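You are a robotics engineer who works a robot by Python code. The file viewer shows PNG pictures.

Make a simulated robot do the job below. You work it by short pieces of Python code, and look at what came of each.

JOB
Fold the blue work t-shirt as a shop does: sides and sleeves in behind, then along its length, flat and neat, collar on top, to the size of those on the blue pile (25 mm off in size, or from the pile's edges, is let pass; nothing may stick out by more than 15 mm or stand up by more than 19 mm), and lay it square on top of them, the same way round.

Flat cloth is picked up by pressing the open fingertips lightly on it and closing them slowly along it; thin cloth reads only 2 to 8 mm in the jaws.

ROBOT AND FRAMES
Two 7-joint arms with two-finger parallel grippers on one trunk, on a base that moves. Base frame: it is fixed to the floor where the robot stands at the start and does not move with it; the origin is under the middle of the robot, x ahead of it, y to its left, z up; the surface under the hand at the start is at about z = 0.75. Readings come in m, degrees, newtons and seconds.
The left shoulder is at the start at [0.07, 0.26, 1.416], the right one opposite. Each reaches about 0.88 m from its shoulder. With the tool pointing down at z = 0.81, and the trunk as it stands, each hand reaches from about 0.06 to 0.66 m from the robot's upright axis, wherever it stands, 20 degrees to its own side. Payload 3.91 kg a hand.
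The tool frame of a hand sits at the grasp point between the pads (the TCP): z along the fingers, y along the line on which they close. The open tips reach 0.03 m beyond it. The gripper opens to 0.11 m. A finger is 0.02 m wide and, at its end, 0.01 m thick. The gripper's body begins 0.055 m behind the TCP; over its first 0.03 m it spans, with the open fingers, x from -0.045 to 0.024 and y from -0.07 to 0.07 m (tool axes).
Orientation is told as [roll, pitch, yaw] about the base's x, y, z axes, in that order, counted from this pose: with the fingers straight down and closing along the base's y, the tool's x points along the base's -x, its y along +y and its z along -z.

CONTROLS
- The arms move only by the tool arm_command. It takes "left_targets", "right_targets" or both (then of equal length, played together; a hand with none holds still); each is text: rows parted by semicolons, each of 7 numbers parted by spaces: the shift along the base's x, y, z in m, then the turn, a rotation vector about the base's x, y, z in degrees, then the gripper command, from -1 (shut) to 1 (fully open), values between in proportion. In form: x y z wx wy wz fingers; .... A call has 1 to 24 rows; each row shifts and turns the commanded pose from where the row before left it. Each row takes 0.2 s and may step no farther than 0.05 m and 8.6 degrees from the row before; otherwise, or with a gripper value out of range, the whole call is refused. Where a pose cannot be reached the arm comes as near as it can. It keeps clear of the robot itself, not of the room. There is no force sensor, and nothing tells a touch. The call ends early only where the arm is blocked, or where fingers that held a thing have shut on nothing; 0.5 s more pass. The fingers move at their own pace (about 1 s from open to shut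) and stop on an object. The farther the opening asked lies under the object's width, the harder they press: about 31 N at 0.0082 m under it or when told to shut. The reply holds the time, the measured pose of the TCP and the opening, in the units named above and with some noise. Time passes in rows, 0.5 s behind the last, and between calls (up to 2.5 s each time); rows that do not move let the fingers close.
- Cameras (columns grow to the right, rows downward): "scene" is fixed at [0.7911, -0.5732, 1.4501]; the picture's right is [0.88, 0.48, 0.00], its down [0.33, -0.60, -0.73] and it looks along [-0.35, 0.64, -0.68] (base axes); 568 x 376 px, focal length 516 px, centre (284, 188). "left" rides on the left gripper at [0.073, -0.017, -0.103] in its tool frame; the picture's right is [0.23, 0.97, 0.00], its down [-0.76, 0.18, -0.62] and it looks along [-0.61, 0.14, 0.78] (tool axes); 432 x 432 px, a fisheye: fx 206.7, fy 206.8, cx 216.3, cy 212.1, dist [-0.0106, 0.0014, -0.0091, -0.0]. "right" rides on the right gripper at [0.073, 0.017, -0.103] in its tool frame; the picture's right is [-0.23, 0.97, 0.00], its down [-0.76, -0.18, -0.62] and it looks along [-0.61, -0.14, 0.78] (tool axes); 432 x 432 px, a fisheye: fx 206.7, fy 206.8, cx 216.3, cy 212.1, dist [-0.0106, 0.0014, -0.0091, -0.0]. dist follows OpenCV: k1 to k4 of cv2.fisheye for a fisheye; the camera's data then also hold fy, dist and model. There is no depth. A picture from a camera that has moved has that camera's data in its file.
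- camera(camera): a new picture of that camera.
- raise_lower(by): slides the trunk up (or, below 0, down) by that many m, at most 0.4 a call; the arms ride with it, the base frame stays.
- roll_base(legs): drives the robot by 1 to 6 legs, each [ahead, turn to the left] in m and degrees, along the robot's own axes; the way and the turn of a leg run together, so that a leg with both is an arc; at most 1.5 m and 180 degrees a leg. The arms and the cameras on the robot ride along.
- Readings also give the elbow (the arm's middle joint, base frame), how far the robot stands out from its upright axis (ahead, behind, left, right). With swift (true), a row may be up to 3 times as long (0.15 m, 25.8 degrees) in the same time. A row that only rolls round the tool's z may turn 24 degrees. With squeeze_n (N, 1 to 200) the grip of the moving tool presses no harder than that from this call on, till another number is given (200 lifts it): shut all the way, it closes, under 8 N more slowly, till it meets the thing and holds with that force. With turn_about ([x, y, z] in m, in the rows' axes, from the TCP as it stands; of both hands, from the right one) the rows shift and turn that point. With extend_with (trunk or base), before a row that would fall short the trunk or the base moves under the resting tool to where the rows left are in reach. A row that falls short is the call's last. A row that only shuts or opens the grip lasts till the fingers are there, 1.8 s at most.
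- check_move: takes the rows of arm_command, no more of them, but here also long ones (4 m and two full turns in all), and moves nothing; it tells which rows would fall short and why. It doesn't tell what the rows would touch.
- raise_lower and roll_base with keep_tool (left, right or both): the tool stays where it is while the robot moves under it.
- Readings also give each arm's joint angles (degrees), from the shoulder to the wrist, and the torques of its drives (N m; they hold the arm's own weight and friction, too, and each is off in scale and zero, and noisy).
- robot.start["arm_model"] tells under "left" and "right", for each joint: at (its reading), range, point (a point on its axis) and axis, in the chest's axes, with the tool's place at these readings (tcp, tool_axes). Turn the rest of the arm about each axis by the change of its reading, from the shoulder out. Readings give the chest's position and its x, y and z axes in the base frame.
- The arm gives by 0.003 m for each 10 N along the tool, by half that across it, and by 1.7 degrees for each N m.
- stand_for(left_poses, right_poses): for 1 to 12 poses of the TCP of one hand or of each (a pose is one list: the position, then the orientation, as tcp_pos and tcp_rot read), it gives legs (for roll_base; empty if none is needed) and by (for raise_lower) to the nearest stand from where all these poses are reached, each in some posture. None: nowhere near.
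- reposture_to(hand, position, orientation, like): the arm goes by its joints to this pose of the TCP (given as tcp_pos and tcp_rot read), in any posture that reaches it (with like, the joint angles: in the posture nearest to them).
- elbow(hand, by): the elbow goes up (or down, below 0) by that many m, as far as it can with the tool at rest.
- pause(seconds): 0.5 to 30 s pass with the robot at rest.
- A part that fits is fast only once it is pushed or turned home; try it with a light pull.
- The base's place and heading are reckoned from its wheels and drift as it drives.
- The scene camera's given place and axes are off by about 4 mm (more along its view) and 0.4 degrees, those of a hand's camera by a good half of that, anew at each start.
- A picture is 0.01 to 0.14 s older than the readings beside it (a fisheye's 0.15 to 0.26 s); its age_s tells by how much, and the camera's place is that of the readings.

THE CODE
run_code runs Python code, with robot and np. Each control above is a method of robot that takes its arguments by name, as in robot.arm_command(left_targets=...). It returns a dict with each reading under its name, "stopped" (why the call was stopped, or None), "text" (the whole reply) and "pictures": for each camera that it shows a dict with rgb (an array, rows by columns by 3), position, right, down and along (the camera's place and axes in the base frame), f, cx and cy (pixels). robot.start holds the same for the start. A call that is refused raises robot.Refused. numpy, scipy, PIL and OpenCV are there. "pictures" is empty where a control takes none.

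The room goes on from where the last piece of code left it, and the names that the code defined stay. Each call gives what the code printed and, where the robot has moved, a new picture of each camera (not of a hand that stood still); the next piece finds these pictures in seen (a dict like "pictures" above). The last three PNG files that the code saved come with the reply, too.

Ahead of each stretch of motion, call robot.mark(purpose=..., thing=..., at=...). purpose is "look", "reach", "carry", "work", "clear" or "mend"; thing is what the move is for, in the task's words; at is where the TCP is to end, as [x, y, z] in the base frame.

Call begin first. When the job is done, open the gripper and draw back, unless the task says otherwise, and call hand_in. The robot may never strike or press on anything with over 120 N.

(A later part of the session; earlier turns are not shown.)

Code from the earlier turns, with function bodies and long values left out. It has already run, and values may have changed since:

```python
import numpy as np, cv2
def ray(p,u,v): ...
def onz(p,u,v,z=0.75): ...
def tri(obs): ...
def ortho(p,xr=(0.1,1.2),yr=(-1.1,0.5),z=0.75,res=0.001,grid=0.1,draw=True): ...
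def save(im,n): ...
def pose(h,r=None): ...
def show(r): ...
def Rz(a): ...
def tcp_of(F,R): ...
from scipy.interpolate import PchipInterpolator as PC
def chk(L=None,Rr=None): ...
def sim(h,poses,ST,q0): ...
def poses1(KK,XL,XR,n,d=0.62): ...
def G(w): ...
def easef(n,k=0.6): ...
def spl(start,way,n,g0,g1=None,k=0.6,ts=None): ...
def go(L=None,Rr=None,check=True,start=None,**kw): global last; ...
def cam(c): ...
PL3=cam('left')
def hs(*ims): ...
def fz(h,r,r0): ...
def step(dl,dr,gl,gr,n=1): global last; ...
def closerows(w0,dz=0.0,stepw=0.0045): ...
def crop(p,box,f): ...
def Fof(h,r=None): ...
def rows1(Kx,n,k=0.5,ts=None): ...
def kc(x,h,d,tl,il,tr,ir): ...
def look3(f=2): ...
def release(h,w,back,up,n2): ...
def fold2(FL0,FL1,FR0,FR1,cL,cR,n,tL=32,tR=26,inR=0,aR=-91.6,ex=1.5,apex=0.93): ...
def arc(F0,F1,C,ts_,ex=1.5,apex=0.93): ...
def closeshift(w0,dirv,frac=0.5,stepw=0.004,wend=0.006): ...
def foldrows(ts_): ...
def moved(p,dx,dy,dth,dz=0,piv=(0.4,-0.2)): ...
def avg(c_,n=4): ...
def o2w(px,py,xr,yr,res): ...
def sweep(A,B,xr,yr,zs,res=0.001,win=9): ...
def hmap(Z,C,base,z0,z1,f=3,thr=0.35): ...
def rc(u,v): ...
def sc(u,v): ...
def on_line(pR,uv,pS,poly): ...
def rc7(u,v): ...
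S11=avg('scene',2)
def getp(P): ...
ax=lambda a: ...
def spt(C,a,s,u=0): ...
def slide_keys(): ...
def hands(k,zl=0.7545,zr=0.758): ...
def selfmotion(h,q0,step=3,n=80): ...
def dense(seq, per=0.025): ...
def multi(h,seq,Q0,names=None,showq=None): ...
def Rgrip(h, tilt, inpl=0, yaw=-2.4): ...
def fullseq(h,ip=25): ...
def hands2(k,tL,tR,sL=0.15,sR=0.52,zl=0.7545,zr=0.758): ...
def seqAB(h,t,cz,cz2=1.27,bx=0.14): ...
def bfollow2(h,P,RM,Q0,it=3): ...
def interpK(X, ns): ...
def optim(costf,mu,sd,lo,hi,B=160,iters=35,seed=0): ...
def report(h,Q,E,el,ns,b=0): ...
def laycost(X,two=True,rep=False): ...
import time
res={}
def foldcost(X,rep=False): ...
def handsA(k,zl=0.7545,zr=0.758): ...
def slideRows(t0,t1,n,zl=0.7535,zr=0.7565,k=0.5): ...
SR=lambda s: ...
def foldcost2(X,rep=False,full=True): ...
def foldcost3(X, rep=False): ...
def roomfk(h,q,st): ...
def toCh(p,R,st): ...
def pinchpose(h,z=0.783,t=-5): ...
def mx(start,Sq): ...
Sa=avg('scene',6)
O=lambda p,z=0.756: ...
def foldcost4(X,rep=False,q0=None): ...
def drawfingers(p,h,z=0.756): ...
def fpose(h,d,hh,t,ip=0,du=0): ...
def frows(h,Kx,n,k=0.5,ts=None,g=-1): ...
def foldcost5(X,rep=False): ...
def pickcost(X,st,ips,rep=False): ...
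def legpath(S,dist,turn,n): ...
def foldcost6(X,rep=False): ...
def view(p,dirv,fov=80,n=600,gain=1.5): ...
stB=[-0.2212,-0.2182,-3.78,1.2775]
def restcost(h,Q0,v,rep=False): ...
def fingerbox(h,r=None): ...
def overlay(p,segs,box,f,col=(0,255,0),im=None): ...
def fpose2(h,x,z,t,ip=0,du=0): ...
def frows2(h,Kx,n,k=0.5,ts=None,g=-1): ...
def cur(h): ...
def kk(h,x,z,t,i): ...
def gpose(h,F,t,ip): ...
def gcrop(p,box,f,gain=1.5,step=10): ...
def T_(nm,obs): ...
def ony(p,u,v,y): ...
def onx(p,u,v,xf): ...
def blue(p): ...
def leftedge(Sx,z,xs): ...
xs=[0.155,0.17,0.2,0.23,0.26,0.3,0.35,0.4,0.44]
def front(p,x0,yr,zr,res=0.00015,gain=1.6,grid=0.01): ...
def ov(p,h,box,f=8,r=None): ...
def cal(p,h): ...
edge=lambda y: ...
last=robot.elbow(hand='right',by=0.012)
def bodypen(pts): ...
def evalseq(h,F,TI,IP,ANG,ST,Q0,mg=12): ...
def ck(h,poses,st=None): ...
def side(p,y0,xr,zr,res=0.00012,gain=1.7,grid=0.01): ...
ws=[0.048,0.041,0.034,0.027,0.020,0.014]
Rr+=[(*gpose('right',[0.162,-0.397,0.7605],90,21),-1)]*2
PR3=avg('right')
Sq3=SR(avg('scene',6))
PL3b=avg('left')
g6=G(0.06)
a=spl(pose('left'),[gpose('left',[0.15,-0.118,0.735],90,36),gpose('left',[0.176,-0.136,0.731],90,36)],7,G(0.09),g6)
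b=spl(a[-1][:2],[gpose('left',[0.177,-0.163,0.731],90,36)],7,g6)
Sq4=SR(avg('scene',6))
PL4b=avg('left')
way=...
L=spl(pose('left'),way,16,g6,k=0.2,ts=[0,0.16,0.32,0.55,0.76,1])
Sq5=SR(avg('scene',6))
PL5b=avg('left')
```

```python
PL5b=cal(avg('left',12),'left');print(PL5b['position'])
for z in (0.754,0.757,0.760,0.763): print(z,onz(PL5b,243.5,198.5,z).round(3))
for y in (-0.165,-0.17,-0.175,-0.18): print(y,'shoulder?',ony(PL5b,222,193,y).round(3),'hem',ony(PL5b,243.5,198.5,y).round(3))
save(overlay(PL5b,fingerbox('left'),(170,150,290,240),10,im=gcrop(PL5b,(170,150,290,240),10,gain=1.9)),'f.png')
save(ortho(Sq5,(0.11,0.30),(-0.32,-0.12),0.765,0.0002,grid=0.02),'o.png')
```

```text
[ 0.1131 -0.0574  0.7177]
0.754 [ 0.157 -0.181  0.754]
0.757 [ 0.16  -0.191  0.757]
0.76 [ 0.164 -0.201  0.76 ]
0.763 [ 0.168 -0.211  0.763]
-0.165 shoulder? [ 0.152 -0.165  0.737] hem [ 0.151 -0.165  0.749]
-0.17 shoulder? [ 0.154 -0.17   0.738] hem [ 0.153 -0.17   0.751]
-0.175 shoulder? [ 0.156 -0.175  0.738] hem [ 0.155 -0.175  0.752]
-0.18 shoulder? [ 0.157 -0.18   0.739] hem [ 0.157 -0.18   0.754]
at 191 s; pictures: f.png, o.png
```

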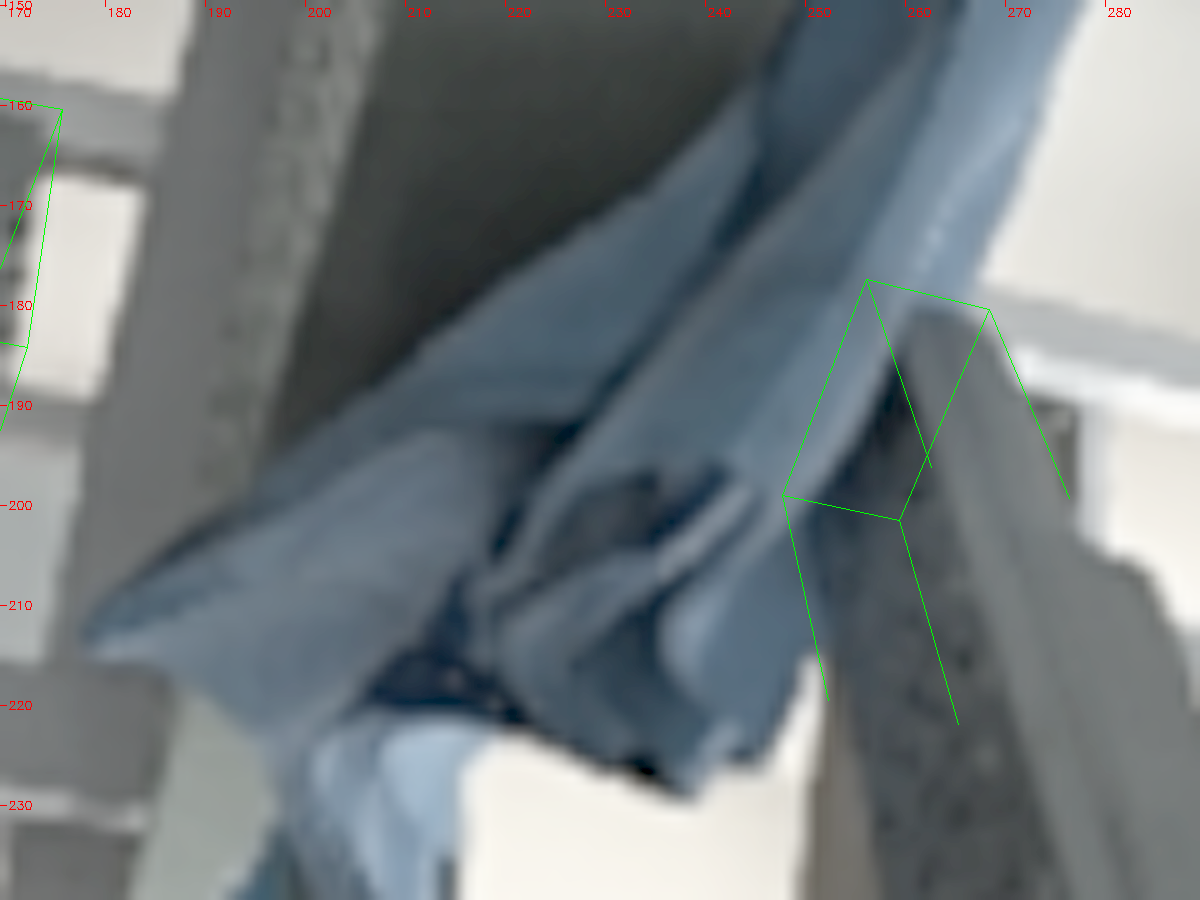

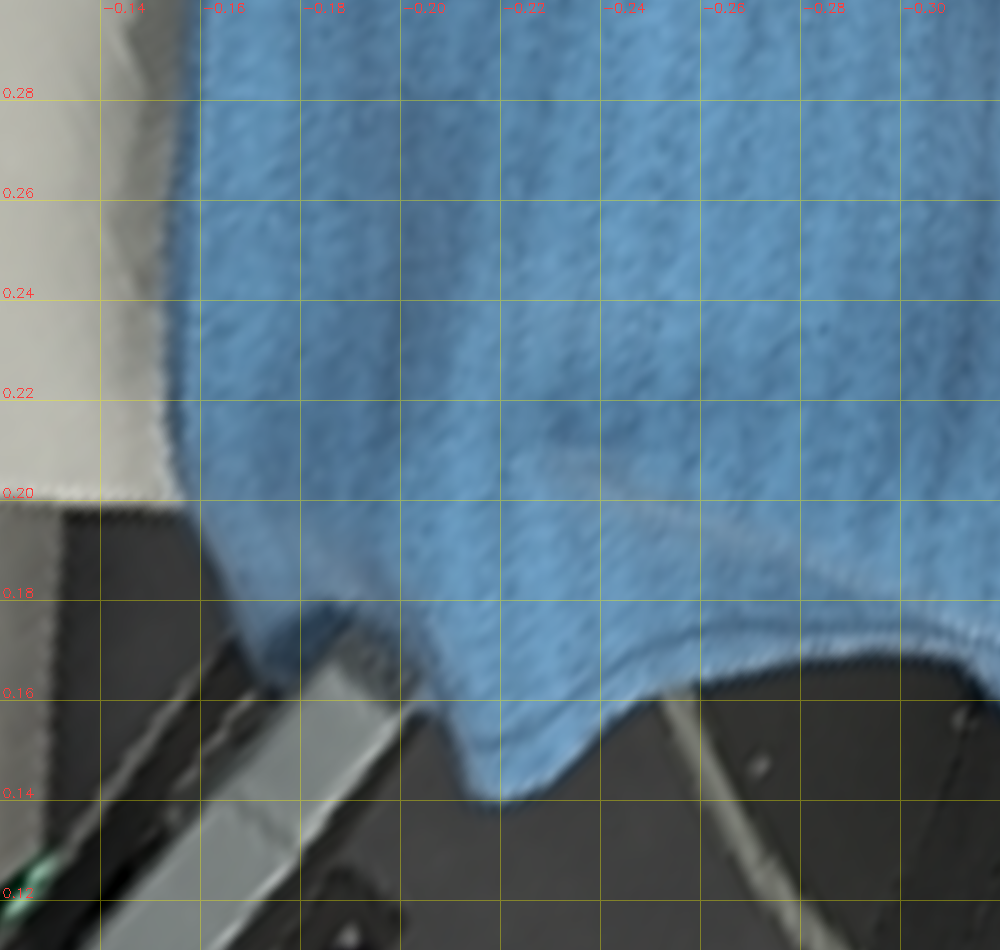

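```python
ws=[0.053,0.046,0.039,0.032,0.026,0.020,0.014]
L=[(*gpose('left',[0.1725,-0.197,0.7650-w/2],90,36),G(w)) for w in ws]+[(*gpose('left',[0.1725,-0.197,0.7605],90,36),-1)]*2
r=go(L,None)
Sq6=SR(avg('scene',6));PL6b=avg('left')
print(leftedge(Sq6,0.772,xs))
save(ortho(Sq6,(0.10,0.50),(-0.46,-0.12),0.768,0.0004,grid=0.02),'o.png');save(gcrop(PL6b,(150,90,300,250),6),'f.png')
```

```text
stopped None
  clock 193.1
  left_tcp_pos [0.1488, -0.1781, 0.7606]
  left_tcp_rot [89.7, 0.3, -128.8]
  left_opening 0.0079
  left_elbow [-0.103, 0.164, 0.921]
  left_joint angles [2.6, 24.5, -78.4, 84.1, 46.0, 15.6, -64.3]
  right_tcp_pos [0.1347, -0.3853, 0.7602]
  right_tcp_rot [-90.0, -0.1, 66.4]
  right_opening 0.0059
  right_elbow [-0.236, -0.422, 0.908]
  right_joint angles [-14.4, -5.2, -44.8, 72.5, 69.5, 22.2, -73.0]
  chest position [-0.2212, -0.2182, 1.277]
  robot x, y, heading [-0.2193, -0.2156, -3.6]
  stands out [0.4, 0.28, 0.46, 0.32]
   left off by mm [-0.3  0.2  0.1] deg 0.5
[np.float64(-0.164), np.float64(-0.164), np.float64(-0.161), np.float64(-0.159), np.float64(-0.1585), np.float64(-0.1625), np.float64(-0.1655), np.float64(-0.1695), np.float64(-0.1735)]
at 193 s; pictures: scene, left, o.png, f.png
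```

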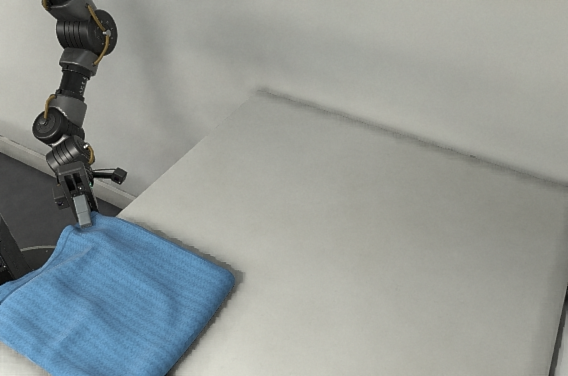

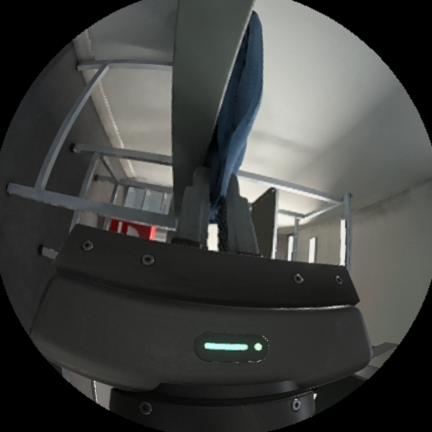

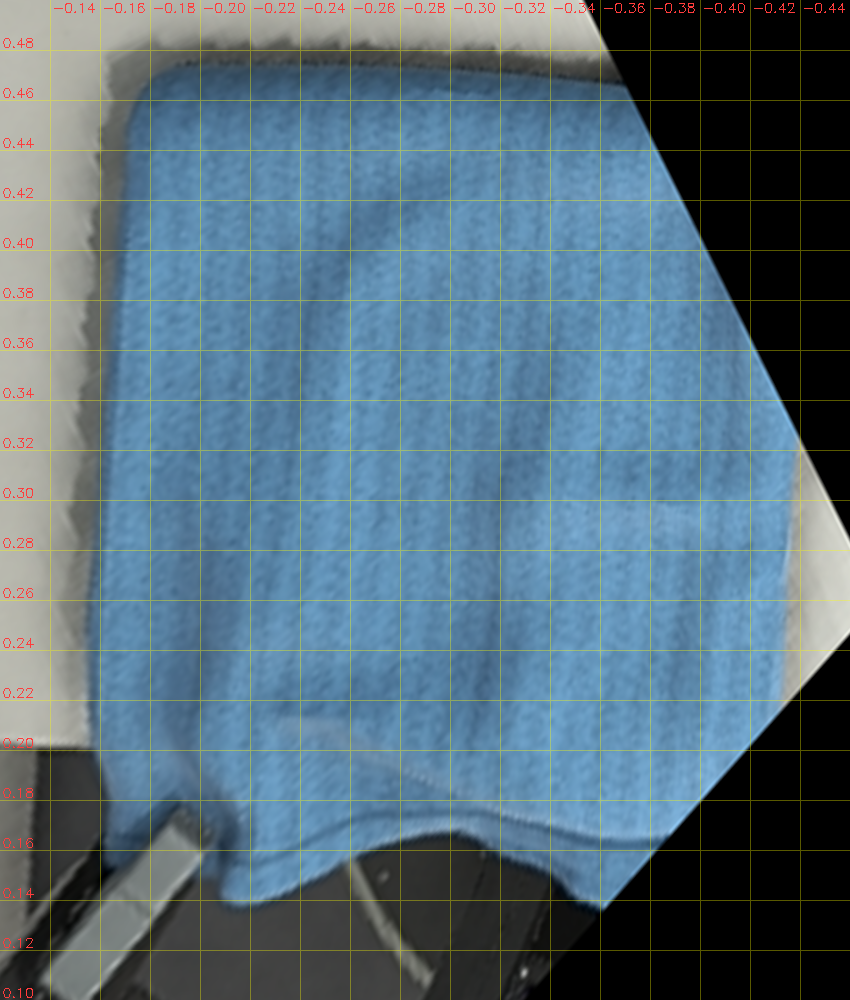

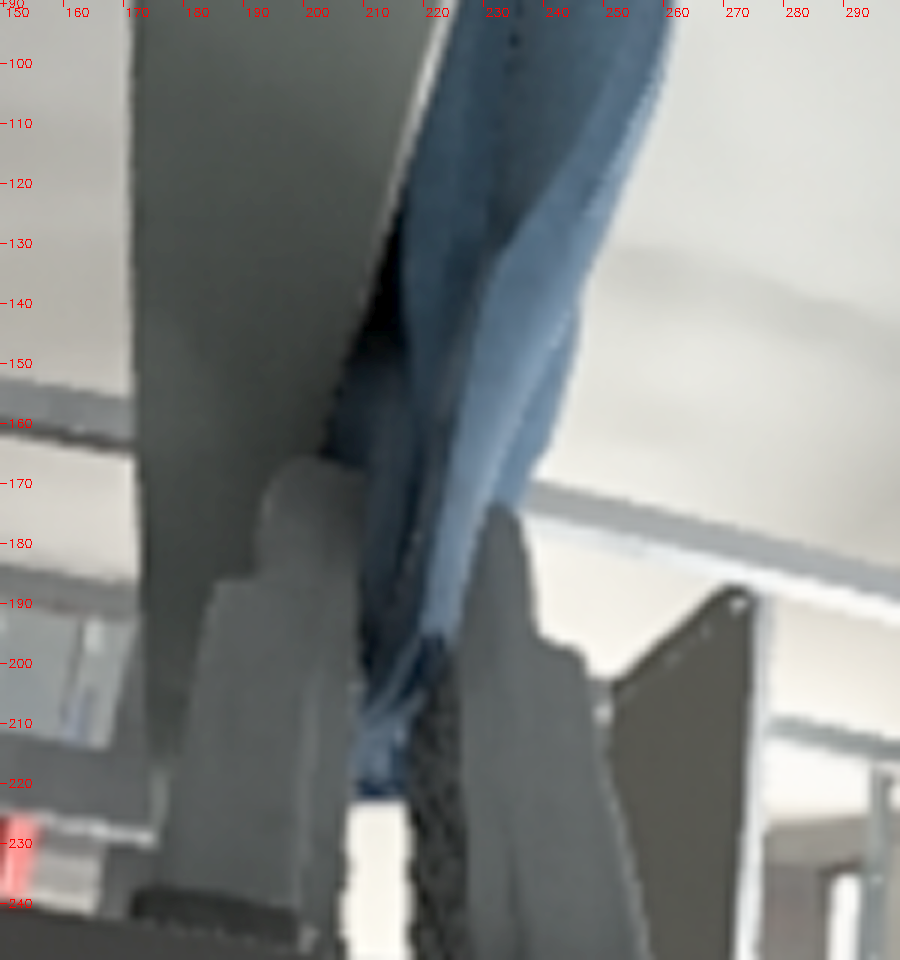

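```python
FG={h:Fof(h) for h in ('left','right')};print(FG)
S11r=moved(S11,0,-0.03,-2.4)
save(hs(gcrop(S11r,(0,40,160,290),4,gain=2),gcrop(SR(Sa),(0,40,160,290),4,gain=2)),'s.png')
save(hs(gcrop(PL3,(40,0,330,120),3,gain=2.2,step=20),gcrop(cal(PR3,'right'),(140,0,400,120),3,gain=2,step=20)),'h.png')
print(PL3['position'],PL3['along'])
```

```text
{'left': array([ 0.17218033, -0.19689722,  0.76044292]), 'right': array([ 0.16219088, -0.39731047,  0.7602    ])}
[ 0.1737 -0.0295  0.9726] [ 0.6089  0.1329 -0.7821]
at 193 s; pictures: s.png, h.png
```

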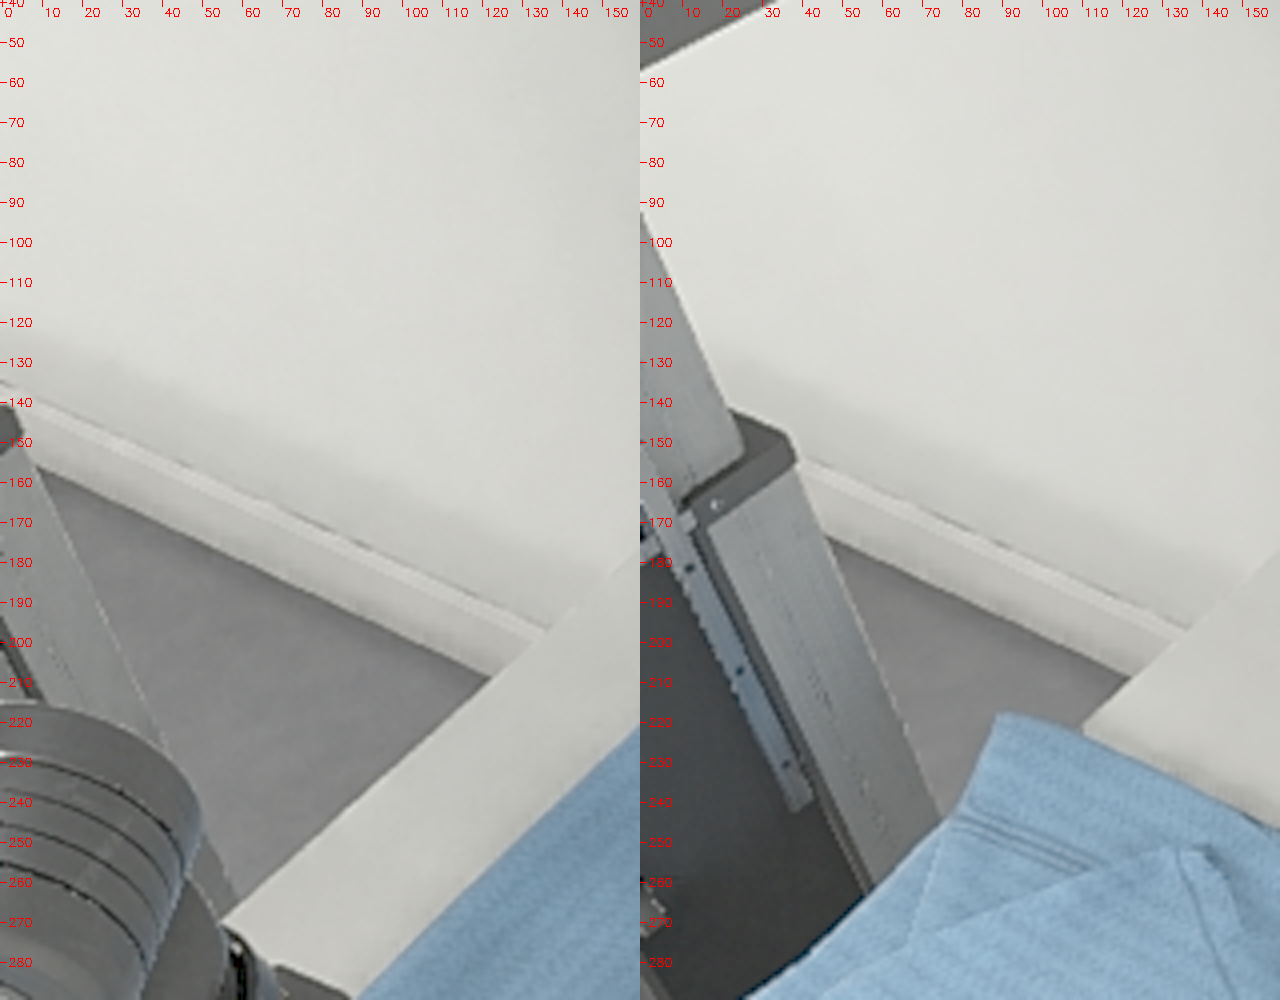

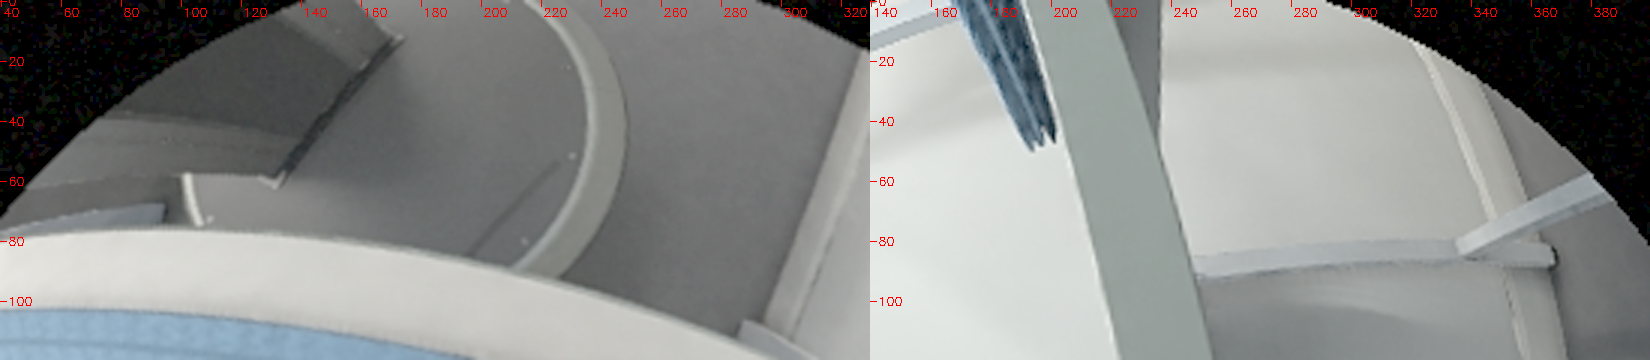

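```python
def inrobot(p,st):
    q=dict(p);H=Rz(st[2]).inv();q['position']=H.apply(np.asarray(p['position'])-[st[0],st[1],0])
    for k in ('right','down','along'): q[k]=H.apply(p[k])
    return q
A_=inrobot(S11r,[0.1,-0.2875,6.7]);B_=inrobot(SR(Sa),[0.1505,-0.2862,-2.6]);C_=inrobot(Sq6,stB)
print(tri([(A_,4.5,149),(B_,38.5,154)]))
for u,v in ((38.5,154),(70,232),(17,171),(57,262)): print(onx(B_,u,v,lambda y:-0.055),onx(B_,u,v,lambda y:-0.08))
for u,v in ((6,154),(58,263)): print('A',onx(A_,u,v,lambda y:-0.055),onx(A_,u,v,lambda y:-0.08))
for u,v in ((0,214),(35,275)): print('C',onx(C_,u,v,lambda y:-0.055),onx(C_,u,v,lambda y:-0.08))
PL=avg('left');save(gcrop(PL,(0,40,200,260),5,step=20),'h.png')
```

```text
(array([-0.12830585,  0.14019394,  0.83945697]), [0.001948344015334967, 0.001948344015334965])
[-0.055   0.0978  0.9003] [-0.08    0.1121  0.8804]
[-0.055   0.0962  0.7071] [-0.08    0.1104  0.6802]
[-0.055   0.0519  0.8971] [-0.08    0.0645  0.8771]
[-0.055   0.0479  0.6678] [-0.08    0.0604  0.6395]
A [-0.055   0.0865  0.8862] [-0.08    0.1045  0.8656]
A [-0.055   0.0883  0.5871] [-0.08    0.1064  0.5557]
C [-0.055   0.1017  0.5214] [-0.08    0.1117  0.4997]
C [-0.055   0.1077  0.2675] [-0.08    0.1178  0.2399]
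at 193 s; pictures: h.png
```

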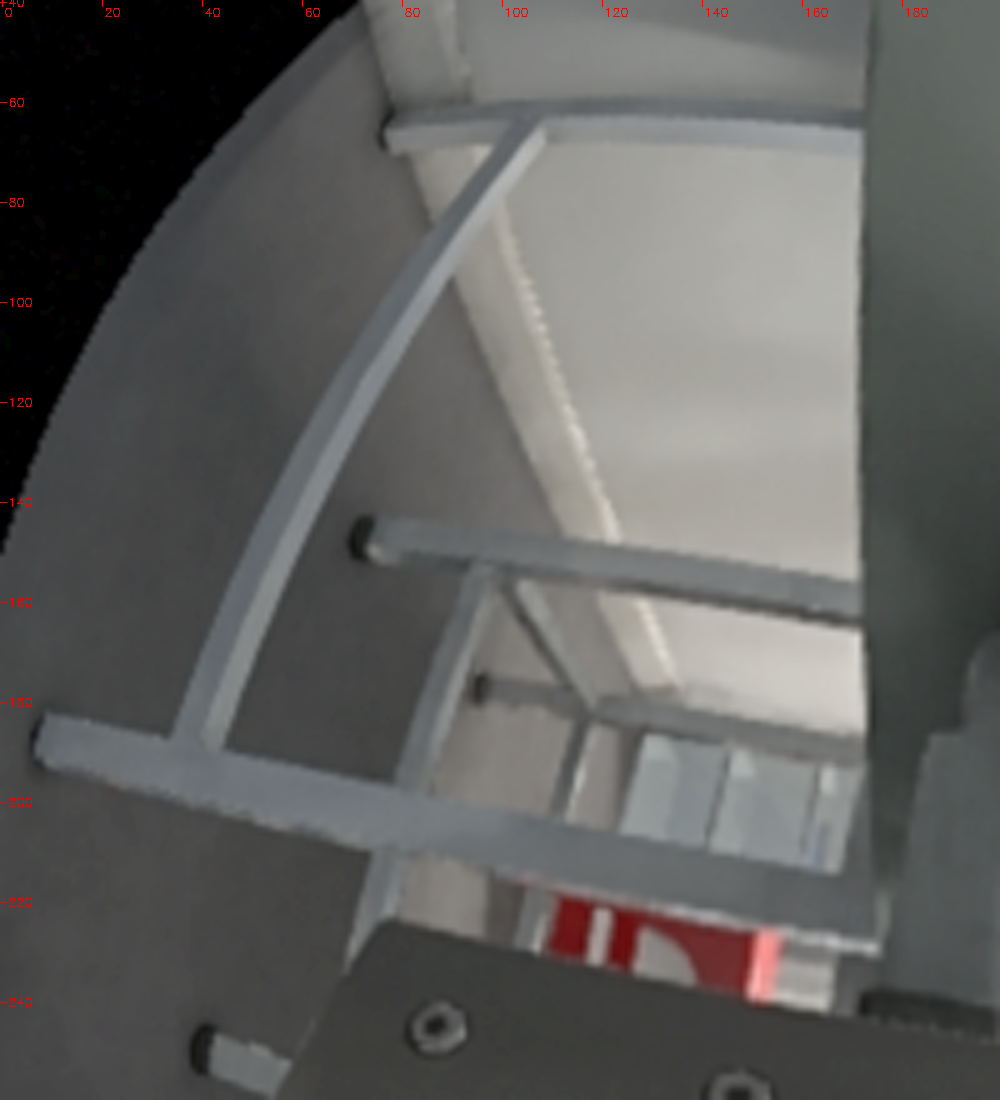

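```python
PLc_=cal(PL,'left')
for nm,u,v in (('table front foot',7.5,187),('table rear foot',77,66),('bench foot a',70,147),('bench foot b',38.5,249),('bench foot c',94,177)): print(nm,onz(PLc_,u,v,0.0).round(3))
PRx=cal(avg('right',8),'right')
save(gcrop(PRx,(130,0,260,80),9,gain=2),'h.png')
for u,v in ((193,49),(197,48),(201,47)): print([ony(PRx,u,v,y).round(3) for y in (-0.70,)],ray(PRx,u,v).round(3))
print(PRx['position'])
```

```text
table front foot [ 0.211 -0.65   0.   ]
table rear foot [ 0.914 -0.686  0.   ]
bench foot a [ 0.574 -1.013  0.   ]
bench foot b [-0.015 -0.987  0.   ]
bench foot c [ 0.557 -1.451  0.   ]
[array([ 0.473, -0.7  ,  0.788])] [ 0.844 -0.529  0.083]
[array([ 0.473, -0.7  ,  0.778])] [ 0.846 -0.53   0.065]
[array([ 0.473, -0.7  ,  0.768])] [ 0.846 -0.53   0.047]
[ 0.0108 -0.4103  0.7424]
at 193 s; pictures: h.png
```

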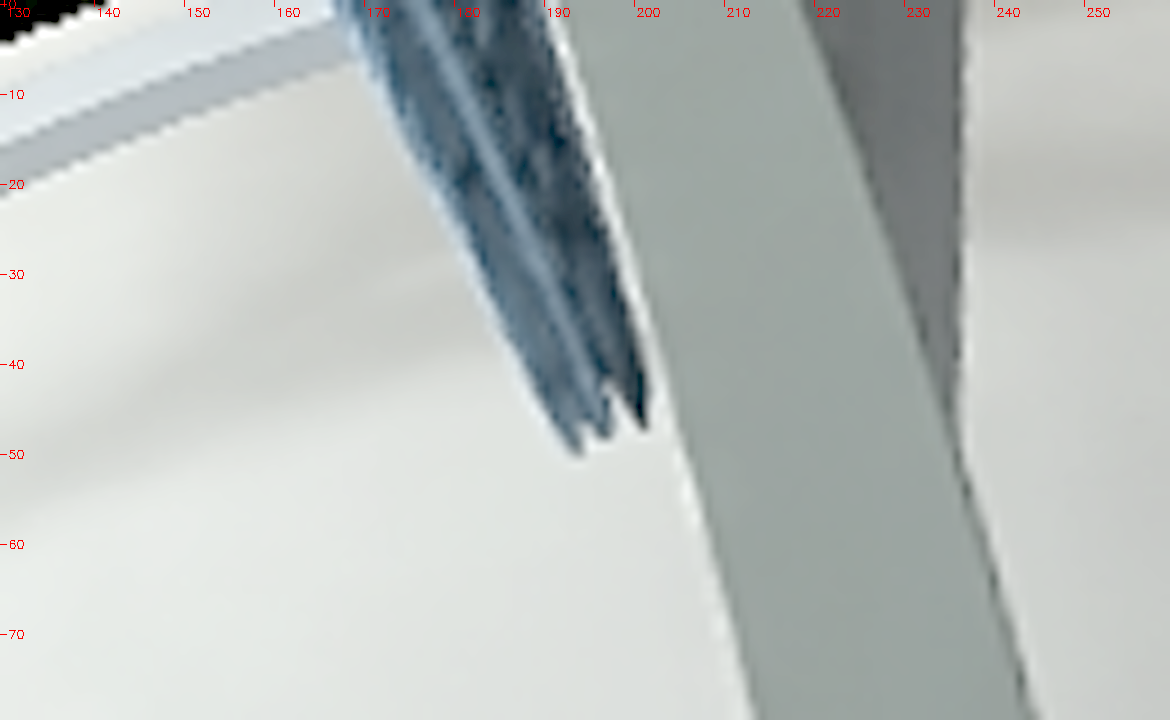

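```python
IP0={'left':36,'right':21};HW=0.1003
PILE=dict(x0=0.160,y0=-0.83,yaw=-3.5,z=0.787)
def chain(X,rep=False,single=False):
    B=len(X);o=np.ones(B);x1,y1,a1,bx,by,h1,h2,c2=X[:,:8].T
    if single: h2=h1
    S0=np.tile(stB,(B,1));S1=np.stack([bx,by,h1,1.43*o],1);S2=np.stack([bx,by,h2,c2],1)
    S0u=S0.copy();S0u[:,3]=1.43
    # after the ride
    d=np.stack([x1-stB[0],y1-stB[1]],1);th=np.radians(h1-stB[2]);C3=np.stack([bx+np.cos(th)*d[:,0]-np.sin(th)*d[:,1],by+np.sin(th)*d[:,0]+np.cos(th)*d[:,1]],1);a3=a1+h1-stB[2]
    pa=ax(PILE['yaw']);pc=lambda s:np.tile(np.array([PILE['x0'],PILE['y0']])+s*pa,(B,1))
    C=np.array([np.c_[0.167*o,-0.297*o,0.7603*o],np.c_[x1,y1,0.98*o],np.c_[C3,1.133*o],np.c_[pc(0.012),1.125*o],np.c_[pc(0.16),0.965*o],np.c_[pc(0.16),0.965*o],np.c_[pc(0.303),0.803*o]])
    A=np.array([-2.9*o,a1,a3,PILE['yaw']*o,PILE['yaw']*o,PILE['yaw']*o,PILE['yaw']*o]);ST=np.array([S0,S0,S1,S1,S1,S2,S2]);ns=[12,1,18,10,6,10]
    Ci,Ai,STi=interpK(C,ns),interpK(A,ns),interpK(ST,ns)
    tot=0.01*(h2-h1)**2+(300*np.maximum(0,bx-0.055*np.cos(np.radians(h1))-0.098*np.sin(np.radians(h1))-0.158))**2+(300*np.maximum(0,0.315-np.hypot(bx-0.196,by+0.635)))**2
    for i,h in enumerate(('left','right')):
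        v=X[:,8+8*i:16+8*i];sg=1-2*i
        F=Ci+sg*HW*np.stack([-np.sin(np.radians(Ai)),np.cos(np.radians(Ai)),0*Ai],-1)
        TI=interpK(np.array([90*o,v[:,0],v[:,0],v[:,1],v[:,2],v[:,2],v[:,3]]),ns);IP=IP0[h]+interpK(np.array([0*o,v[:,4],v[:,4],v[:,5],v[:,6],v[:,6],v[:,7]]),ns)
        c,Q,E,el=evalseq(h,F,TI,IP,Ai,STi,np.tile(last[h+'_joint angles'],(B,1)))
        tot=tot+c+0.15*(v[:,4:]**2).sum(1)+0.1*np.maximum(0,v[:,3]+22)**2+0.03*np.maximum(0,v[:,0]-60)**2+0.03*np.maximum(0,-v[:,1]-35)**2+0.05*np.maximum(0,v[:,2]-20)**2
        if rep: print(h,'tilts',v[0,:4].round(),'inplane',v[0,4:].round(),'cost',c.round(1));report(h,Q,E,el,ns)
    if rep: print('lift to',x1.round(3),y1.round(3),a1.round(),'after ride',C3.round(3),a3.round(),'stands',S1[0].round(3),S2[0].round(3))
    return tot
_bp=bodypen
def bodypen(pts):
    pen=0
    for a,b,tt in ((1,3,(0.15,0.25,0.35,0.5,0.65,0.8)),(3,4,(0.33,0.66,1.0)),(5,6,(0.0,1.5))):
        for t in tt:
            P=pts[...,a,:]+(pts[...,b,:]-pts[...,a,:])*t
            d=np.minimum(np.minimum(0.234-np.abs(P[...,1]),(0.155 if a==1 else 0.18)-P[...,0]),P[...,2]+(0.25 if a==1 else 0.27));pen=np.maximum(pen,d)
    return pen
mu=np.r_[0.30,-0.36,0,0.12,-0.325,-44,-33,1.32,[55,-35,-35,-28,0,0,0,0],[70,20,15,-18,0,5,3,0]]
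sd_=np.r_[0.03,0.04,6,0.02,0.01,5,5,0.03,[10,12,10,6,3,3,3,3]*2]
lo_=np.r_[0.2,-0.55,-25,0,-0.40,-70,-70,1.15,[10,-60,-60,-50,-12,-12,-12,-12]*2];hi_=np.r_[0.45,-0.25,40,0.15,-0.28,-15,-15,1.43,[90,60,45,0,12,12,12,12]*2]
t0=time.time();rc=optim(chain,mu,sd_,lo_,hi_,iters=45);print(rc[0],time.time()-t0);chain(rc[1][None],True);res['chain']=rc
```

```text
79.46722744991348 19.99062180519104
left tilts [ 13. -41. -32. -22.] inplane [ 4.  3.  1. -2.] cost [10.8]
   l 0 [  3  24 -78  84  46  16 -64] m 38 e 0 el [-0.1   0.16  0.92]
   l 1 [ 67  26 -62  81 -64  -8  44] m 19 e 1 el [0.21 0.15 1.15]
   l 2 [ 67  26 -62  81 -64  -8  44] m 19 e 0 el [ 0.66 -0.43  1.31]
   l 3 [ 43   5 -62 118 -64 -44 134] m 10 e 0 el [ 0.52 -0.46  1.16]
   l 4 [ 34  20 -60  97 -45 -29  92] m 19 e 0 el [ 0.57 -0.36  1.14]
   l 5 [ 48  -2 -65  86 -61 -24  98] m 20 e 0 el [ 0.52 -0.35  1.1 ]
   l 6 [ 51  -6 -74  40 -47  -3  62] m 17 e 0 el [ 0.52 -0.38  1.12]
right tilts [ 74.  31.  19. -18.] inplane [-3.  6.  2.  1.] cost [43.9]
   r 0 [-14  -5 -45  72  70  22 -73] m 14 e 0 el [-0.24 -0.42  0.91]
   r 1 [  20   -6  -36   98   59  -37 -115] m 14 e 0 el [-0.02 -0.44  0.93]
   r 2 [  20   -6  -36   98   59  -38 -115] m 17 e 0 el [ 0.06 -0.63  1.09]
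   r 3 [  12    6   -3  131   33 -105 -159] m 10 e 0 el [-0.04 -0.65  1.07]
   r 4 [  20    0  -21   91   28  -81 -144] m 10 e 0 el [ 0.03 -0.66  1.08]
   r 5 [  10   24  -13  120   38 -103 -137] m 11 e 0 el [ 0.01 -0.76  1.01]
   r 6 [  47    1  -32   30   18  -85 -122] m 11 e 1 el [ 0.26 -0.74  1.1 ]
lift to [0.428] [-0.303] [3.] after ride [[ 0.446 -0.891]] [-48.] stands [  0.104  -0.333 -54.841   1.43 ] [  0.104  -0.333 -33.783   1.343]
at 193 s; pictures: none, as the robot has not moved
```

```python
def chain2(X,single=False,rep=False):
    c=chain(X,rep,single);dt=X[:,8:12]-X[:,16:20]
    return c+0.008*(dt[:,:3]**2).sum(1)+(40*np.maximum(0,X[:,0]-0.36))**2
for single in (False,True):
    mu=rc[1].copy();mu[0]=0.36;mu[8]=45
    if single: mu[5]=-42
    r2=optim(lambda X:chain2(X,single),mu,sd_*0.7,lo_,hi_,iters=40);print(single,r2[0]);chain2(r2[1][None],single,True);res['chain2',single]=r2
```

```text
False 126.50984845081486
left tilts [ 36. -30.   2. -22.] inplane [6. 4. 1. 1.] cost [12.7]
   l 0 [  3  24 -78  84  46  16 -64] m 38 e 0 el [-0.1   0.16  0.92]
   l 1 [ 56  39 -66 116 -44 -37  41] m 23 e 0 el [0.14 0.24 1.12]
   l 2 [ 56  39 -66 116 -44 -37  42] m 27 e 0 el [ 0.68 -0.36  1.27]
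   l 3 [ 55   6 -71 118 -66 -51 146] m 9 e 0 el [ 0.53 -0.51  1.22]
   l 4 [ 52  16 -87 103 -45 -61 106] m 17 e 0 el [ 0.57 -0.45  1.2 ]
   l 5 [ 61 -11 -80  90 -67 -50 107] m 11 e 0 el [ 0.51 -0.4   1.15]
   l 6 [ 55  -6 -80  41 -42   2  69] m 11 e 0 el [ 0.52 -0.37  1.11]
right tilts [ 71.  26.  19. -16.] inplane [-6.  4. -0.  2.] cost [47.6]
   r 0 [-14  -5 -45  72  70  22 -73] m 14 e 0 el [-0.24 -0.42  0.91]
   r 1 [  15   -4  -40  109   59  -45 -121] m 14 e 0 el [-0.05 -0.44  0.92]
   r 2 [  15   -4  -40  109   59  -45 -121] m 19 e 0 el [ 0.01 -0.58  1.07]
   r 3 [  21   -1    0  120   17 -107 -156] m 8 e 0 el [-0.   -0.63  1.09]
   r 4 [  25   -6  -15   80   16  -78 -143] m 8 e 0 el [ 0.05 -0.63  1.1 ]
   r 5 [  15   15    0  116   25 -106 -142] m 9 e 0 el [ 0.05 -0.71  0.98]
   r 6 [  49    3  -32   31   12  -84 -118] m 9 e 1 el [ 0.25 -0.73  1.09]
lift to [0.374] [-0.269] [9.] after ride [[ 0.389 -0.828]] [-47.] stands [  0.101  -0.305 -60.017   1.43 ] [  0.101  -0.305 -35.282   1.324]
True 165.52846940837367
left tilts [ 45. -30.  -6. -28.] inplane [ 7.  1. -0.  1.] cost [14.6]
   l 0 [  3  24 -78  84  46  16 -64] m 38 e 0 el [-0.1   0.16  0.92]
   l 1 [ 51  41 -72 127 -26 -51  27] m 17 e 1 el [0.12 0.25 1.09]
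   l 2 [ 51  41 -72 127 -27 -51  27] m 17 e 1 el [ 0.67 -0.19  1.24]
   l 3 [ 60  -8 -79 106 -60 -40 137] m 8 e 0 el [ 0.52 -0.47  1.25]
   l 4 [ 57   2 -94  91 -41 -45 103] m 15 e 0 el [ 0.56 -0.41  1.22]
   l 5 [ 67  -1 -83 102 -69 -44 128] m 15 e 0 el [ 0.57 -0.45  1.17]
   l 6 [ 53  12 -81  64 -38   0  84] m 15 e 0 el [ 0.6  -0.36  1.09]
right tilts [ 79.  29.  14. -11.] inplane [-3.  6.  2.  3.] cost [71.5]
   r 0 [-14  -5 -45  72  70  22 -73] m 14 e 0 el [-0.24 -0.42  0.91]
   r 1 [   8    2  -45  115   58  -33 -114] m 14 e 0 el [-0.09 -0.48  0.91]
   r 2 [   8    2  -45  115   58  -33 -114] m 24 e 0 el [ 0.04 -0.6   1.06]
   r 3 [   6   26   -4  137   54 -109 -160] m 5 e 2 el [-0.09 -0.72  1.09]
   r 4 [  17   10  -20   97   46  -88 -155] m 5 e 0 el [ 0.04 -0.69  1.08]
   r 5 [  29   24  -34  110   46 -110 -141] m 4 e 0 el [ 0.02 -0.79  1.02]
   r 6 [  52   -9  -32   22   24  -75 -129] m 4 e 1 el [ 0.25 -0.71  1.1 ]
lift to [0.329] [-0.279] [10.] after ride [[ 0.488 -0.723]] [-30.] stands [  0.11   -0.319 -44.313   1.43 ] [  0.11   -0.319 -44.313   1.312]
at 193 s; pictures: none, as the robot has not moved
```

```python
def pk(h,k):
    # k: cx,cy,z,ang,tiltL,tiltR,dipL,dipR
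    i=0 if h=='left' else 1;sg=1-2*i
    F=np.array([k[0],k[1],k[2]])+sg*HW*np.r_[ax(k[3]+90),0];R=Rgrip(h,k[4+i],IP0[h]+k[6+i],k[3]);return (tcp_of(F,R),R)
def prow(Kx,n,k=0.5,ts=None,g=-1):
    Kx=np.array(Kx,float);ts=np.arange(len(Kx)) if ts is None else np.array(ts,float)
    Ks=PC(ts,Kx)(easef(n,k)*ts[-1]);return [(*pk('left',r_),g) for r_ in Ks],[(*pk('right',r_),g) for r_ in Ks]
k0=[0.1672,-0.2971,0.7603,-2.8,90,90,0,0]
print([(pk(h,k0)[0]-pose(h)[0]).round(4) for h in ('left','right')])
k1=[0.35,-0.288,0.98,3,48,74,4,-3]
L,Rr=prow([k0,[0.168,-0.297,0.80,-2.8,89,90,0,0],[0.215,-0.295,0.875,-1.5,76,86,1,-1],k1],16,ts=[0,0.17,0.48,1])
print(mx(pose('left'),L))
for h,Sq in (('left',L),('right',Rr)): o=sim(h,[x[:2] for x in Sq[3::4]],stB,last[h+'_joint angles'])
print(chk([x[:2] for x in L],[x[:2] for x in Rr])['text'])
```

```text
[array([-0.0001, -0.    , -0.0003]), array([0.0002, 0.0001, 0.0001])]
(np.float64(0.025), np.float64(4.0))
l [ 0.15 -0.18  0.81] -3 [  4  29 -79  97  45   7 -68] err 0 margin 39 el [-0.1   0.19  0.93] rel [ 0.1   0.42 -0.35]
l [ 0.2  -0.18  0.89] -3 [ 12  35 -76 117  36 -21 -63] err 0 margin 27 el [-0.05  0.22  0.96] rel [ 0.14  0.45 -0.32]
l [ 0.27 -0.17  0.95] -3 [ 32  39 -73 125  10 -45 -26] err 0 margin 19 el [0.05 0.24 1.02] rel [ 0.24  0.48 -0.26]
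l [ 0.33 -0.17  1.  ] -3 [ 53  40 -72 120 -26 -42  20] err 0 margin 24 el [0.13 0.24 1.1 ] rel [ 0.32  0.48 -0.18]
r [ 0.14 -0.39  0.81] -3 [-16  -2 -49  87  70  16 -83] err 0 margin 14 el [-0.25 -0.44  0.91] rel [-0.01 -0.23 -0.37]
r [ 0.19 -0.38  0.88] -3 [ -11    1  -51  105   68    1 -101] err 0 margin 16 el [-0.22 -0.46  0.9 ] rel [ 0.02 -0.24 -0.38]
r [ 0.26 -0.38  0.95] -3 [  -1   -3  -47  113   67  -19 -118] err 0 margin 17 el [-0.15 -0.44  0.9 ] rel [ 0.09 -0.22 -0.38]
r [ 0.33 -0.38  0.99] -3 [  10   -8  -41  112   67  -33 -127] err 0 margin 15 el [-0.08 -0.42  0.91] rel [ 0.16 -0.19 -0.36]
every row is in reach
at 193 s; pictures: scene
```

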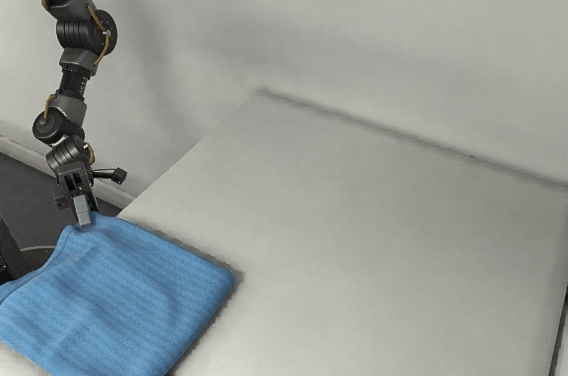

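```python
robot.mark(purpose='carry',thing='blue work t-shirt',at=[0.47,-0.75,0.83])
r=go(L,Rr)
if r is not None and r['stopped'] is None and min(r['left_opening'],r['right_opening'])>0.004:
    last=robot.raise_lower(by=0.15);show(last)
S=avg('scene',6);PL,PR=avg('left'),avg('right')
save(crop(S,(0,0,330,376),2),'s.png');save(cv2.resize(hs(PL['rgb'],PR['rgb']),None,fx=1.8,fy=1.8),'h.png')
```

```text
stopped None
  clock 196.9
  left_tcp_pos [0.3266, -0.1694, 0.9955]
  left_tcp_rot [55.7, -25.6, -118.7]
  left_opening 0.0079
  left_elbow [0.132, 0.242, 1.101]
  left_joint angles [53.1, 40.3, -72.5, 119.7, -24.8, -42.7, 19.4]
  right_tcp_pos [0.3275, -0.381, 0.9878]
  right_tcp_rot [-74.9, 4.8, 75.9]
  right_opening 0.0059
  right_elbow [-0.079, -0.419, 0.914]
  right_joint angles [9.6, -7.5, -40.5, 112.0, 66.4, -33.4, -126.8]
  chest position [-0.2213, -0.2182, 1.2777]
  robot x, y, heading [-0.2193, -0.2156, -3.6]
  stands out [0.59, 0.28, 0.56, 0.32]
   left off by mm [-0.1  0.1  0.1] deg 0.5
   right off by mm [ 0.1 -0.7 -0.1] deg 0.3
stopped None
  clock 199.3
  left_tcp_pos [0.3279, -0.1697, 1.1442]
  left_tcp_rot [55.3, -25.3, -118.6]
  left_opening 0.0079
  left_elbow [0.135, 0.241, 1.253]
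  left_joint angles [54.1, 40.2, -73.3, 119.6, -25.3, -42.8, 20.4]
  right_tcp_pos [0.3279, -0.3808, 1.1363]
  right_tcp_rot [-74.8, 4.8, 75.9]
  right_opening 0.0063
  right_elbow [-0.078, -0.421, 1.064]
  right_joint angles [9.8, -7.1, -41.0, 112.0, 66.9, -33.6, -126.7]
  chest position [-0.2204, -0.2181, 1.4269]
  robot x, y, heading [-0.2193, -0.2156, -3.6]
  stands out [0.59, 0.28, 0.56, 0.32]
at 200 s; pictures: scene, right, left, s.png, h.png
```

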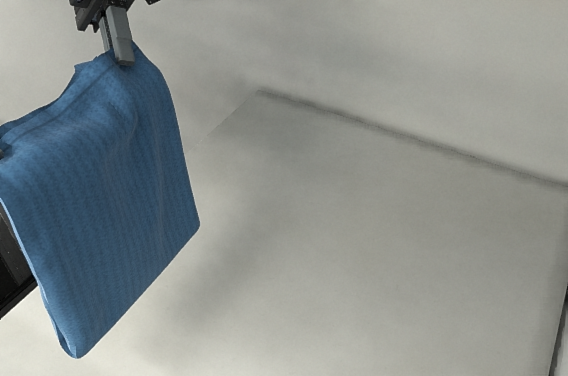

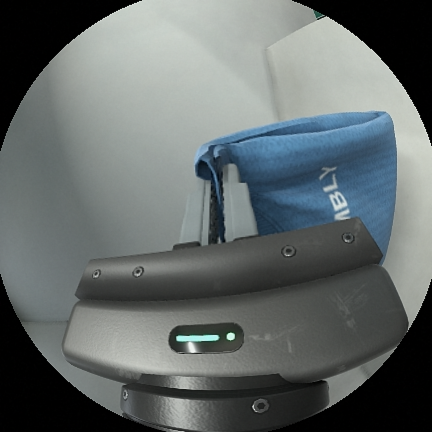

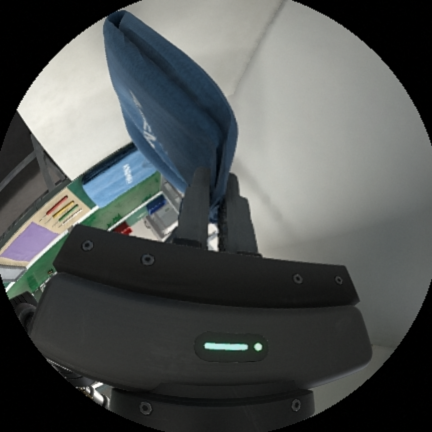

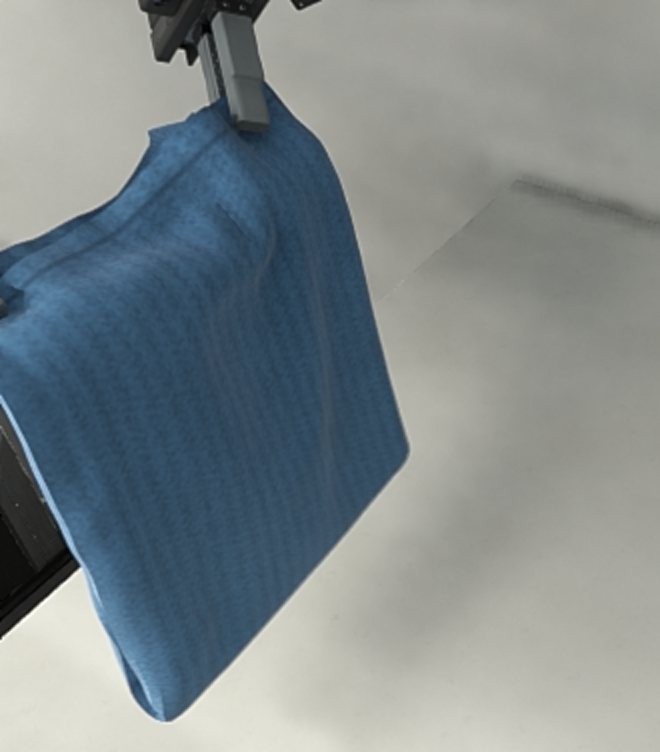

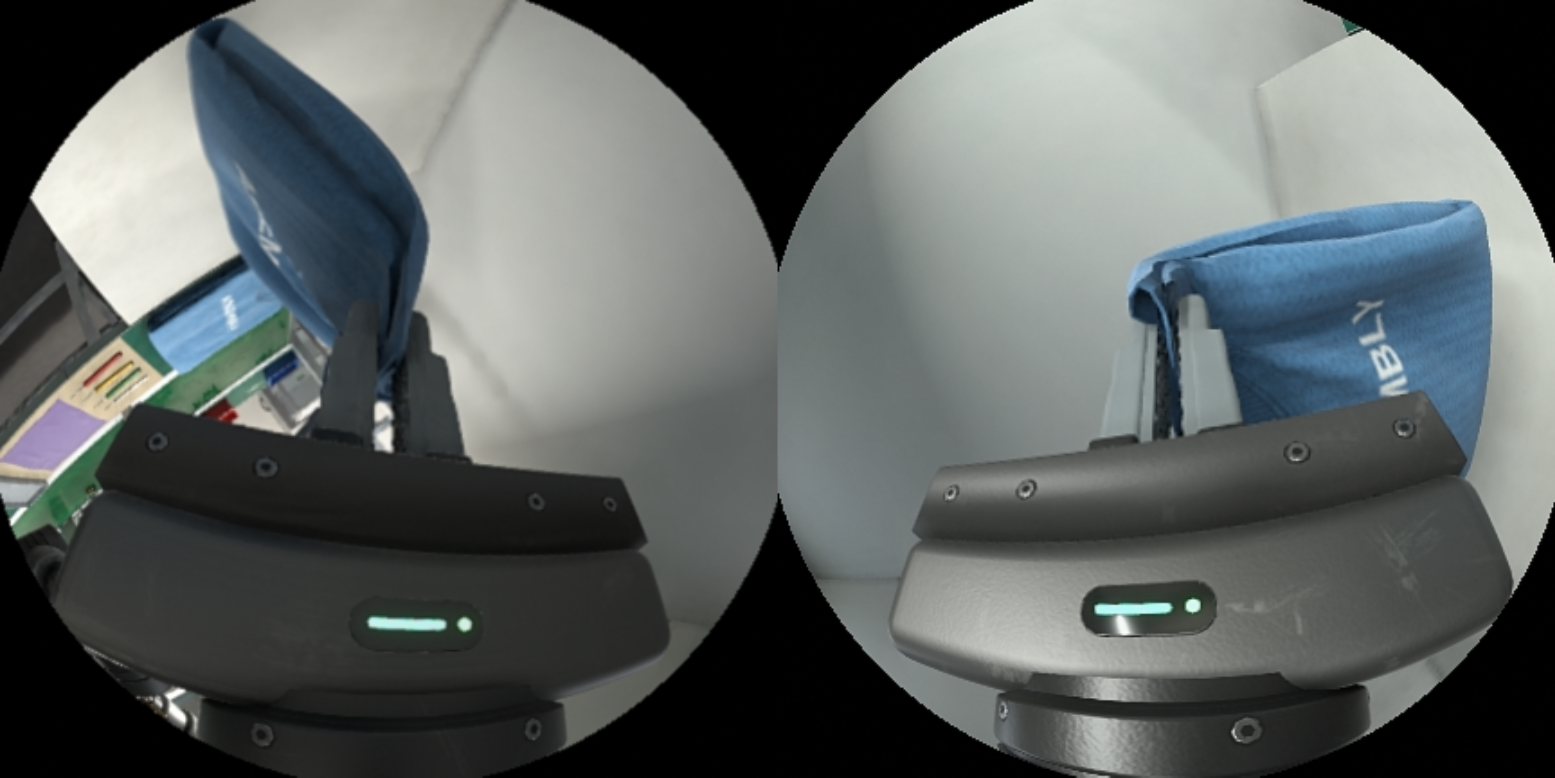

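```python
import inspect, time
from PIL import Image
for n_,p_ in (('S',S),('PL',PL),('PR',PR)):
    Image.fromarray(np.uint8(p_['rgb'])).resize((p_['rgb'].shape[1]*2,p_['rgb'].shape[0]*2),Image.LANCZOS).save('now_%s.png'%n_)
```

```text
at 200 s; pictures: now_S.png, now_PL.png, now_PR.png
```

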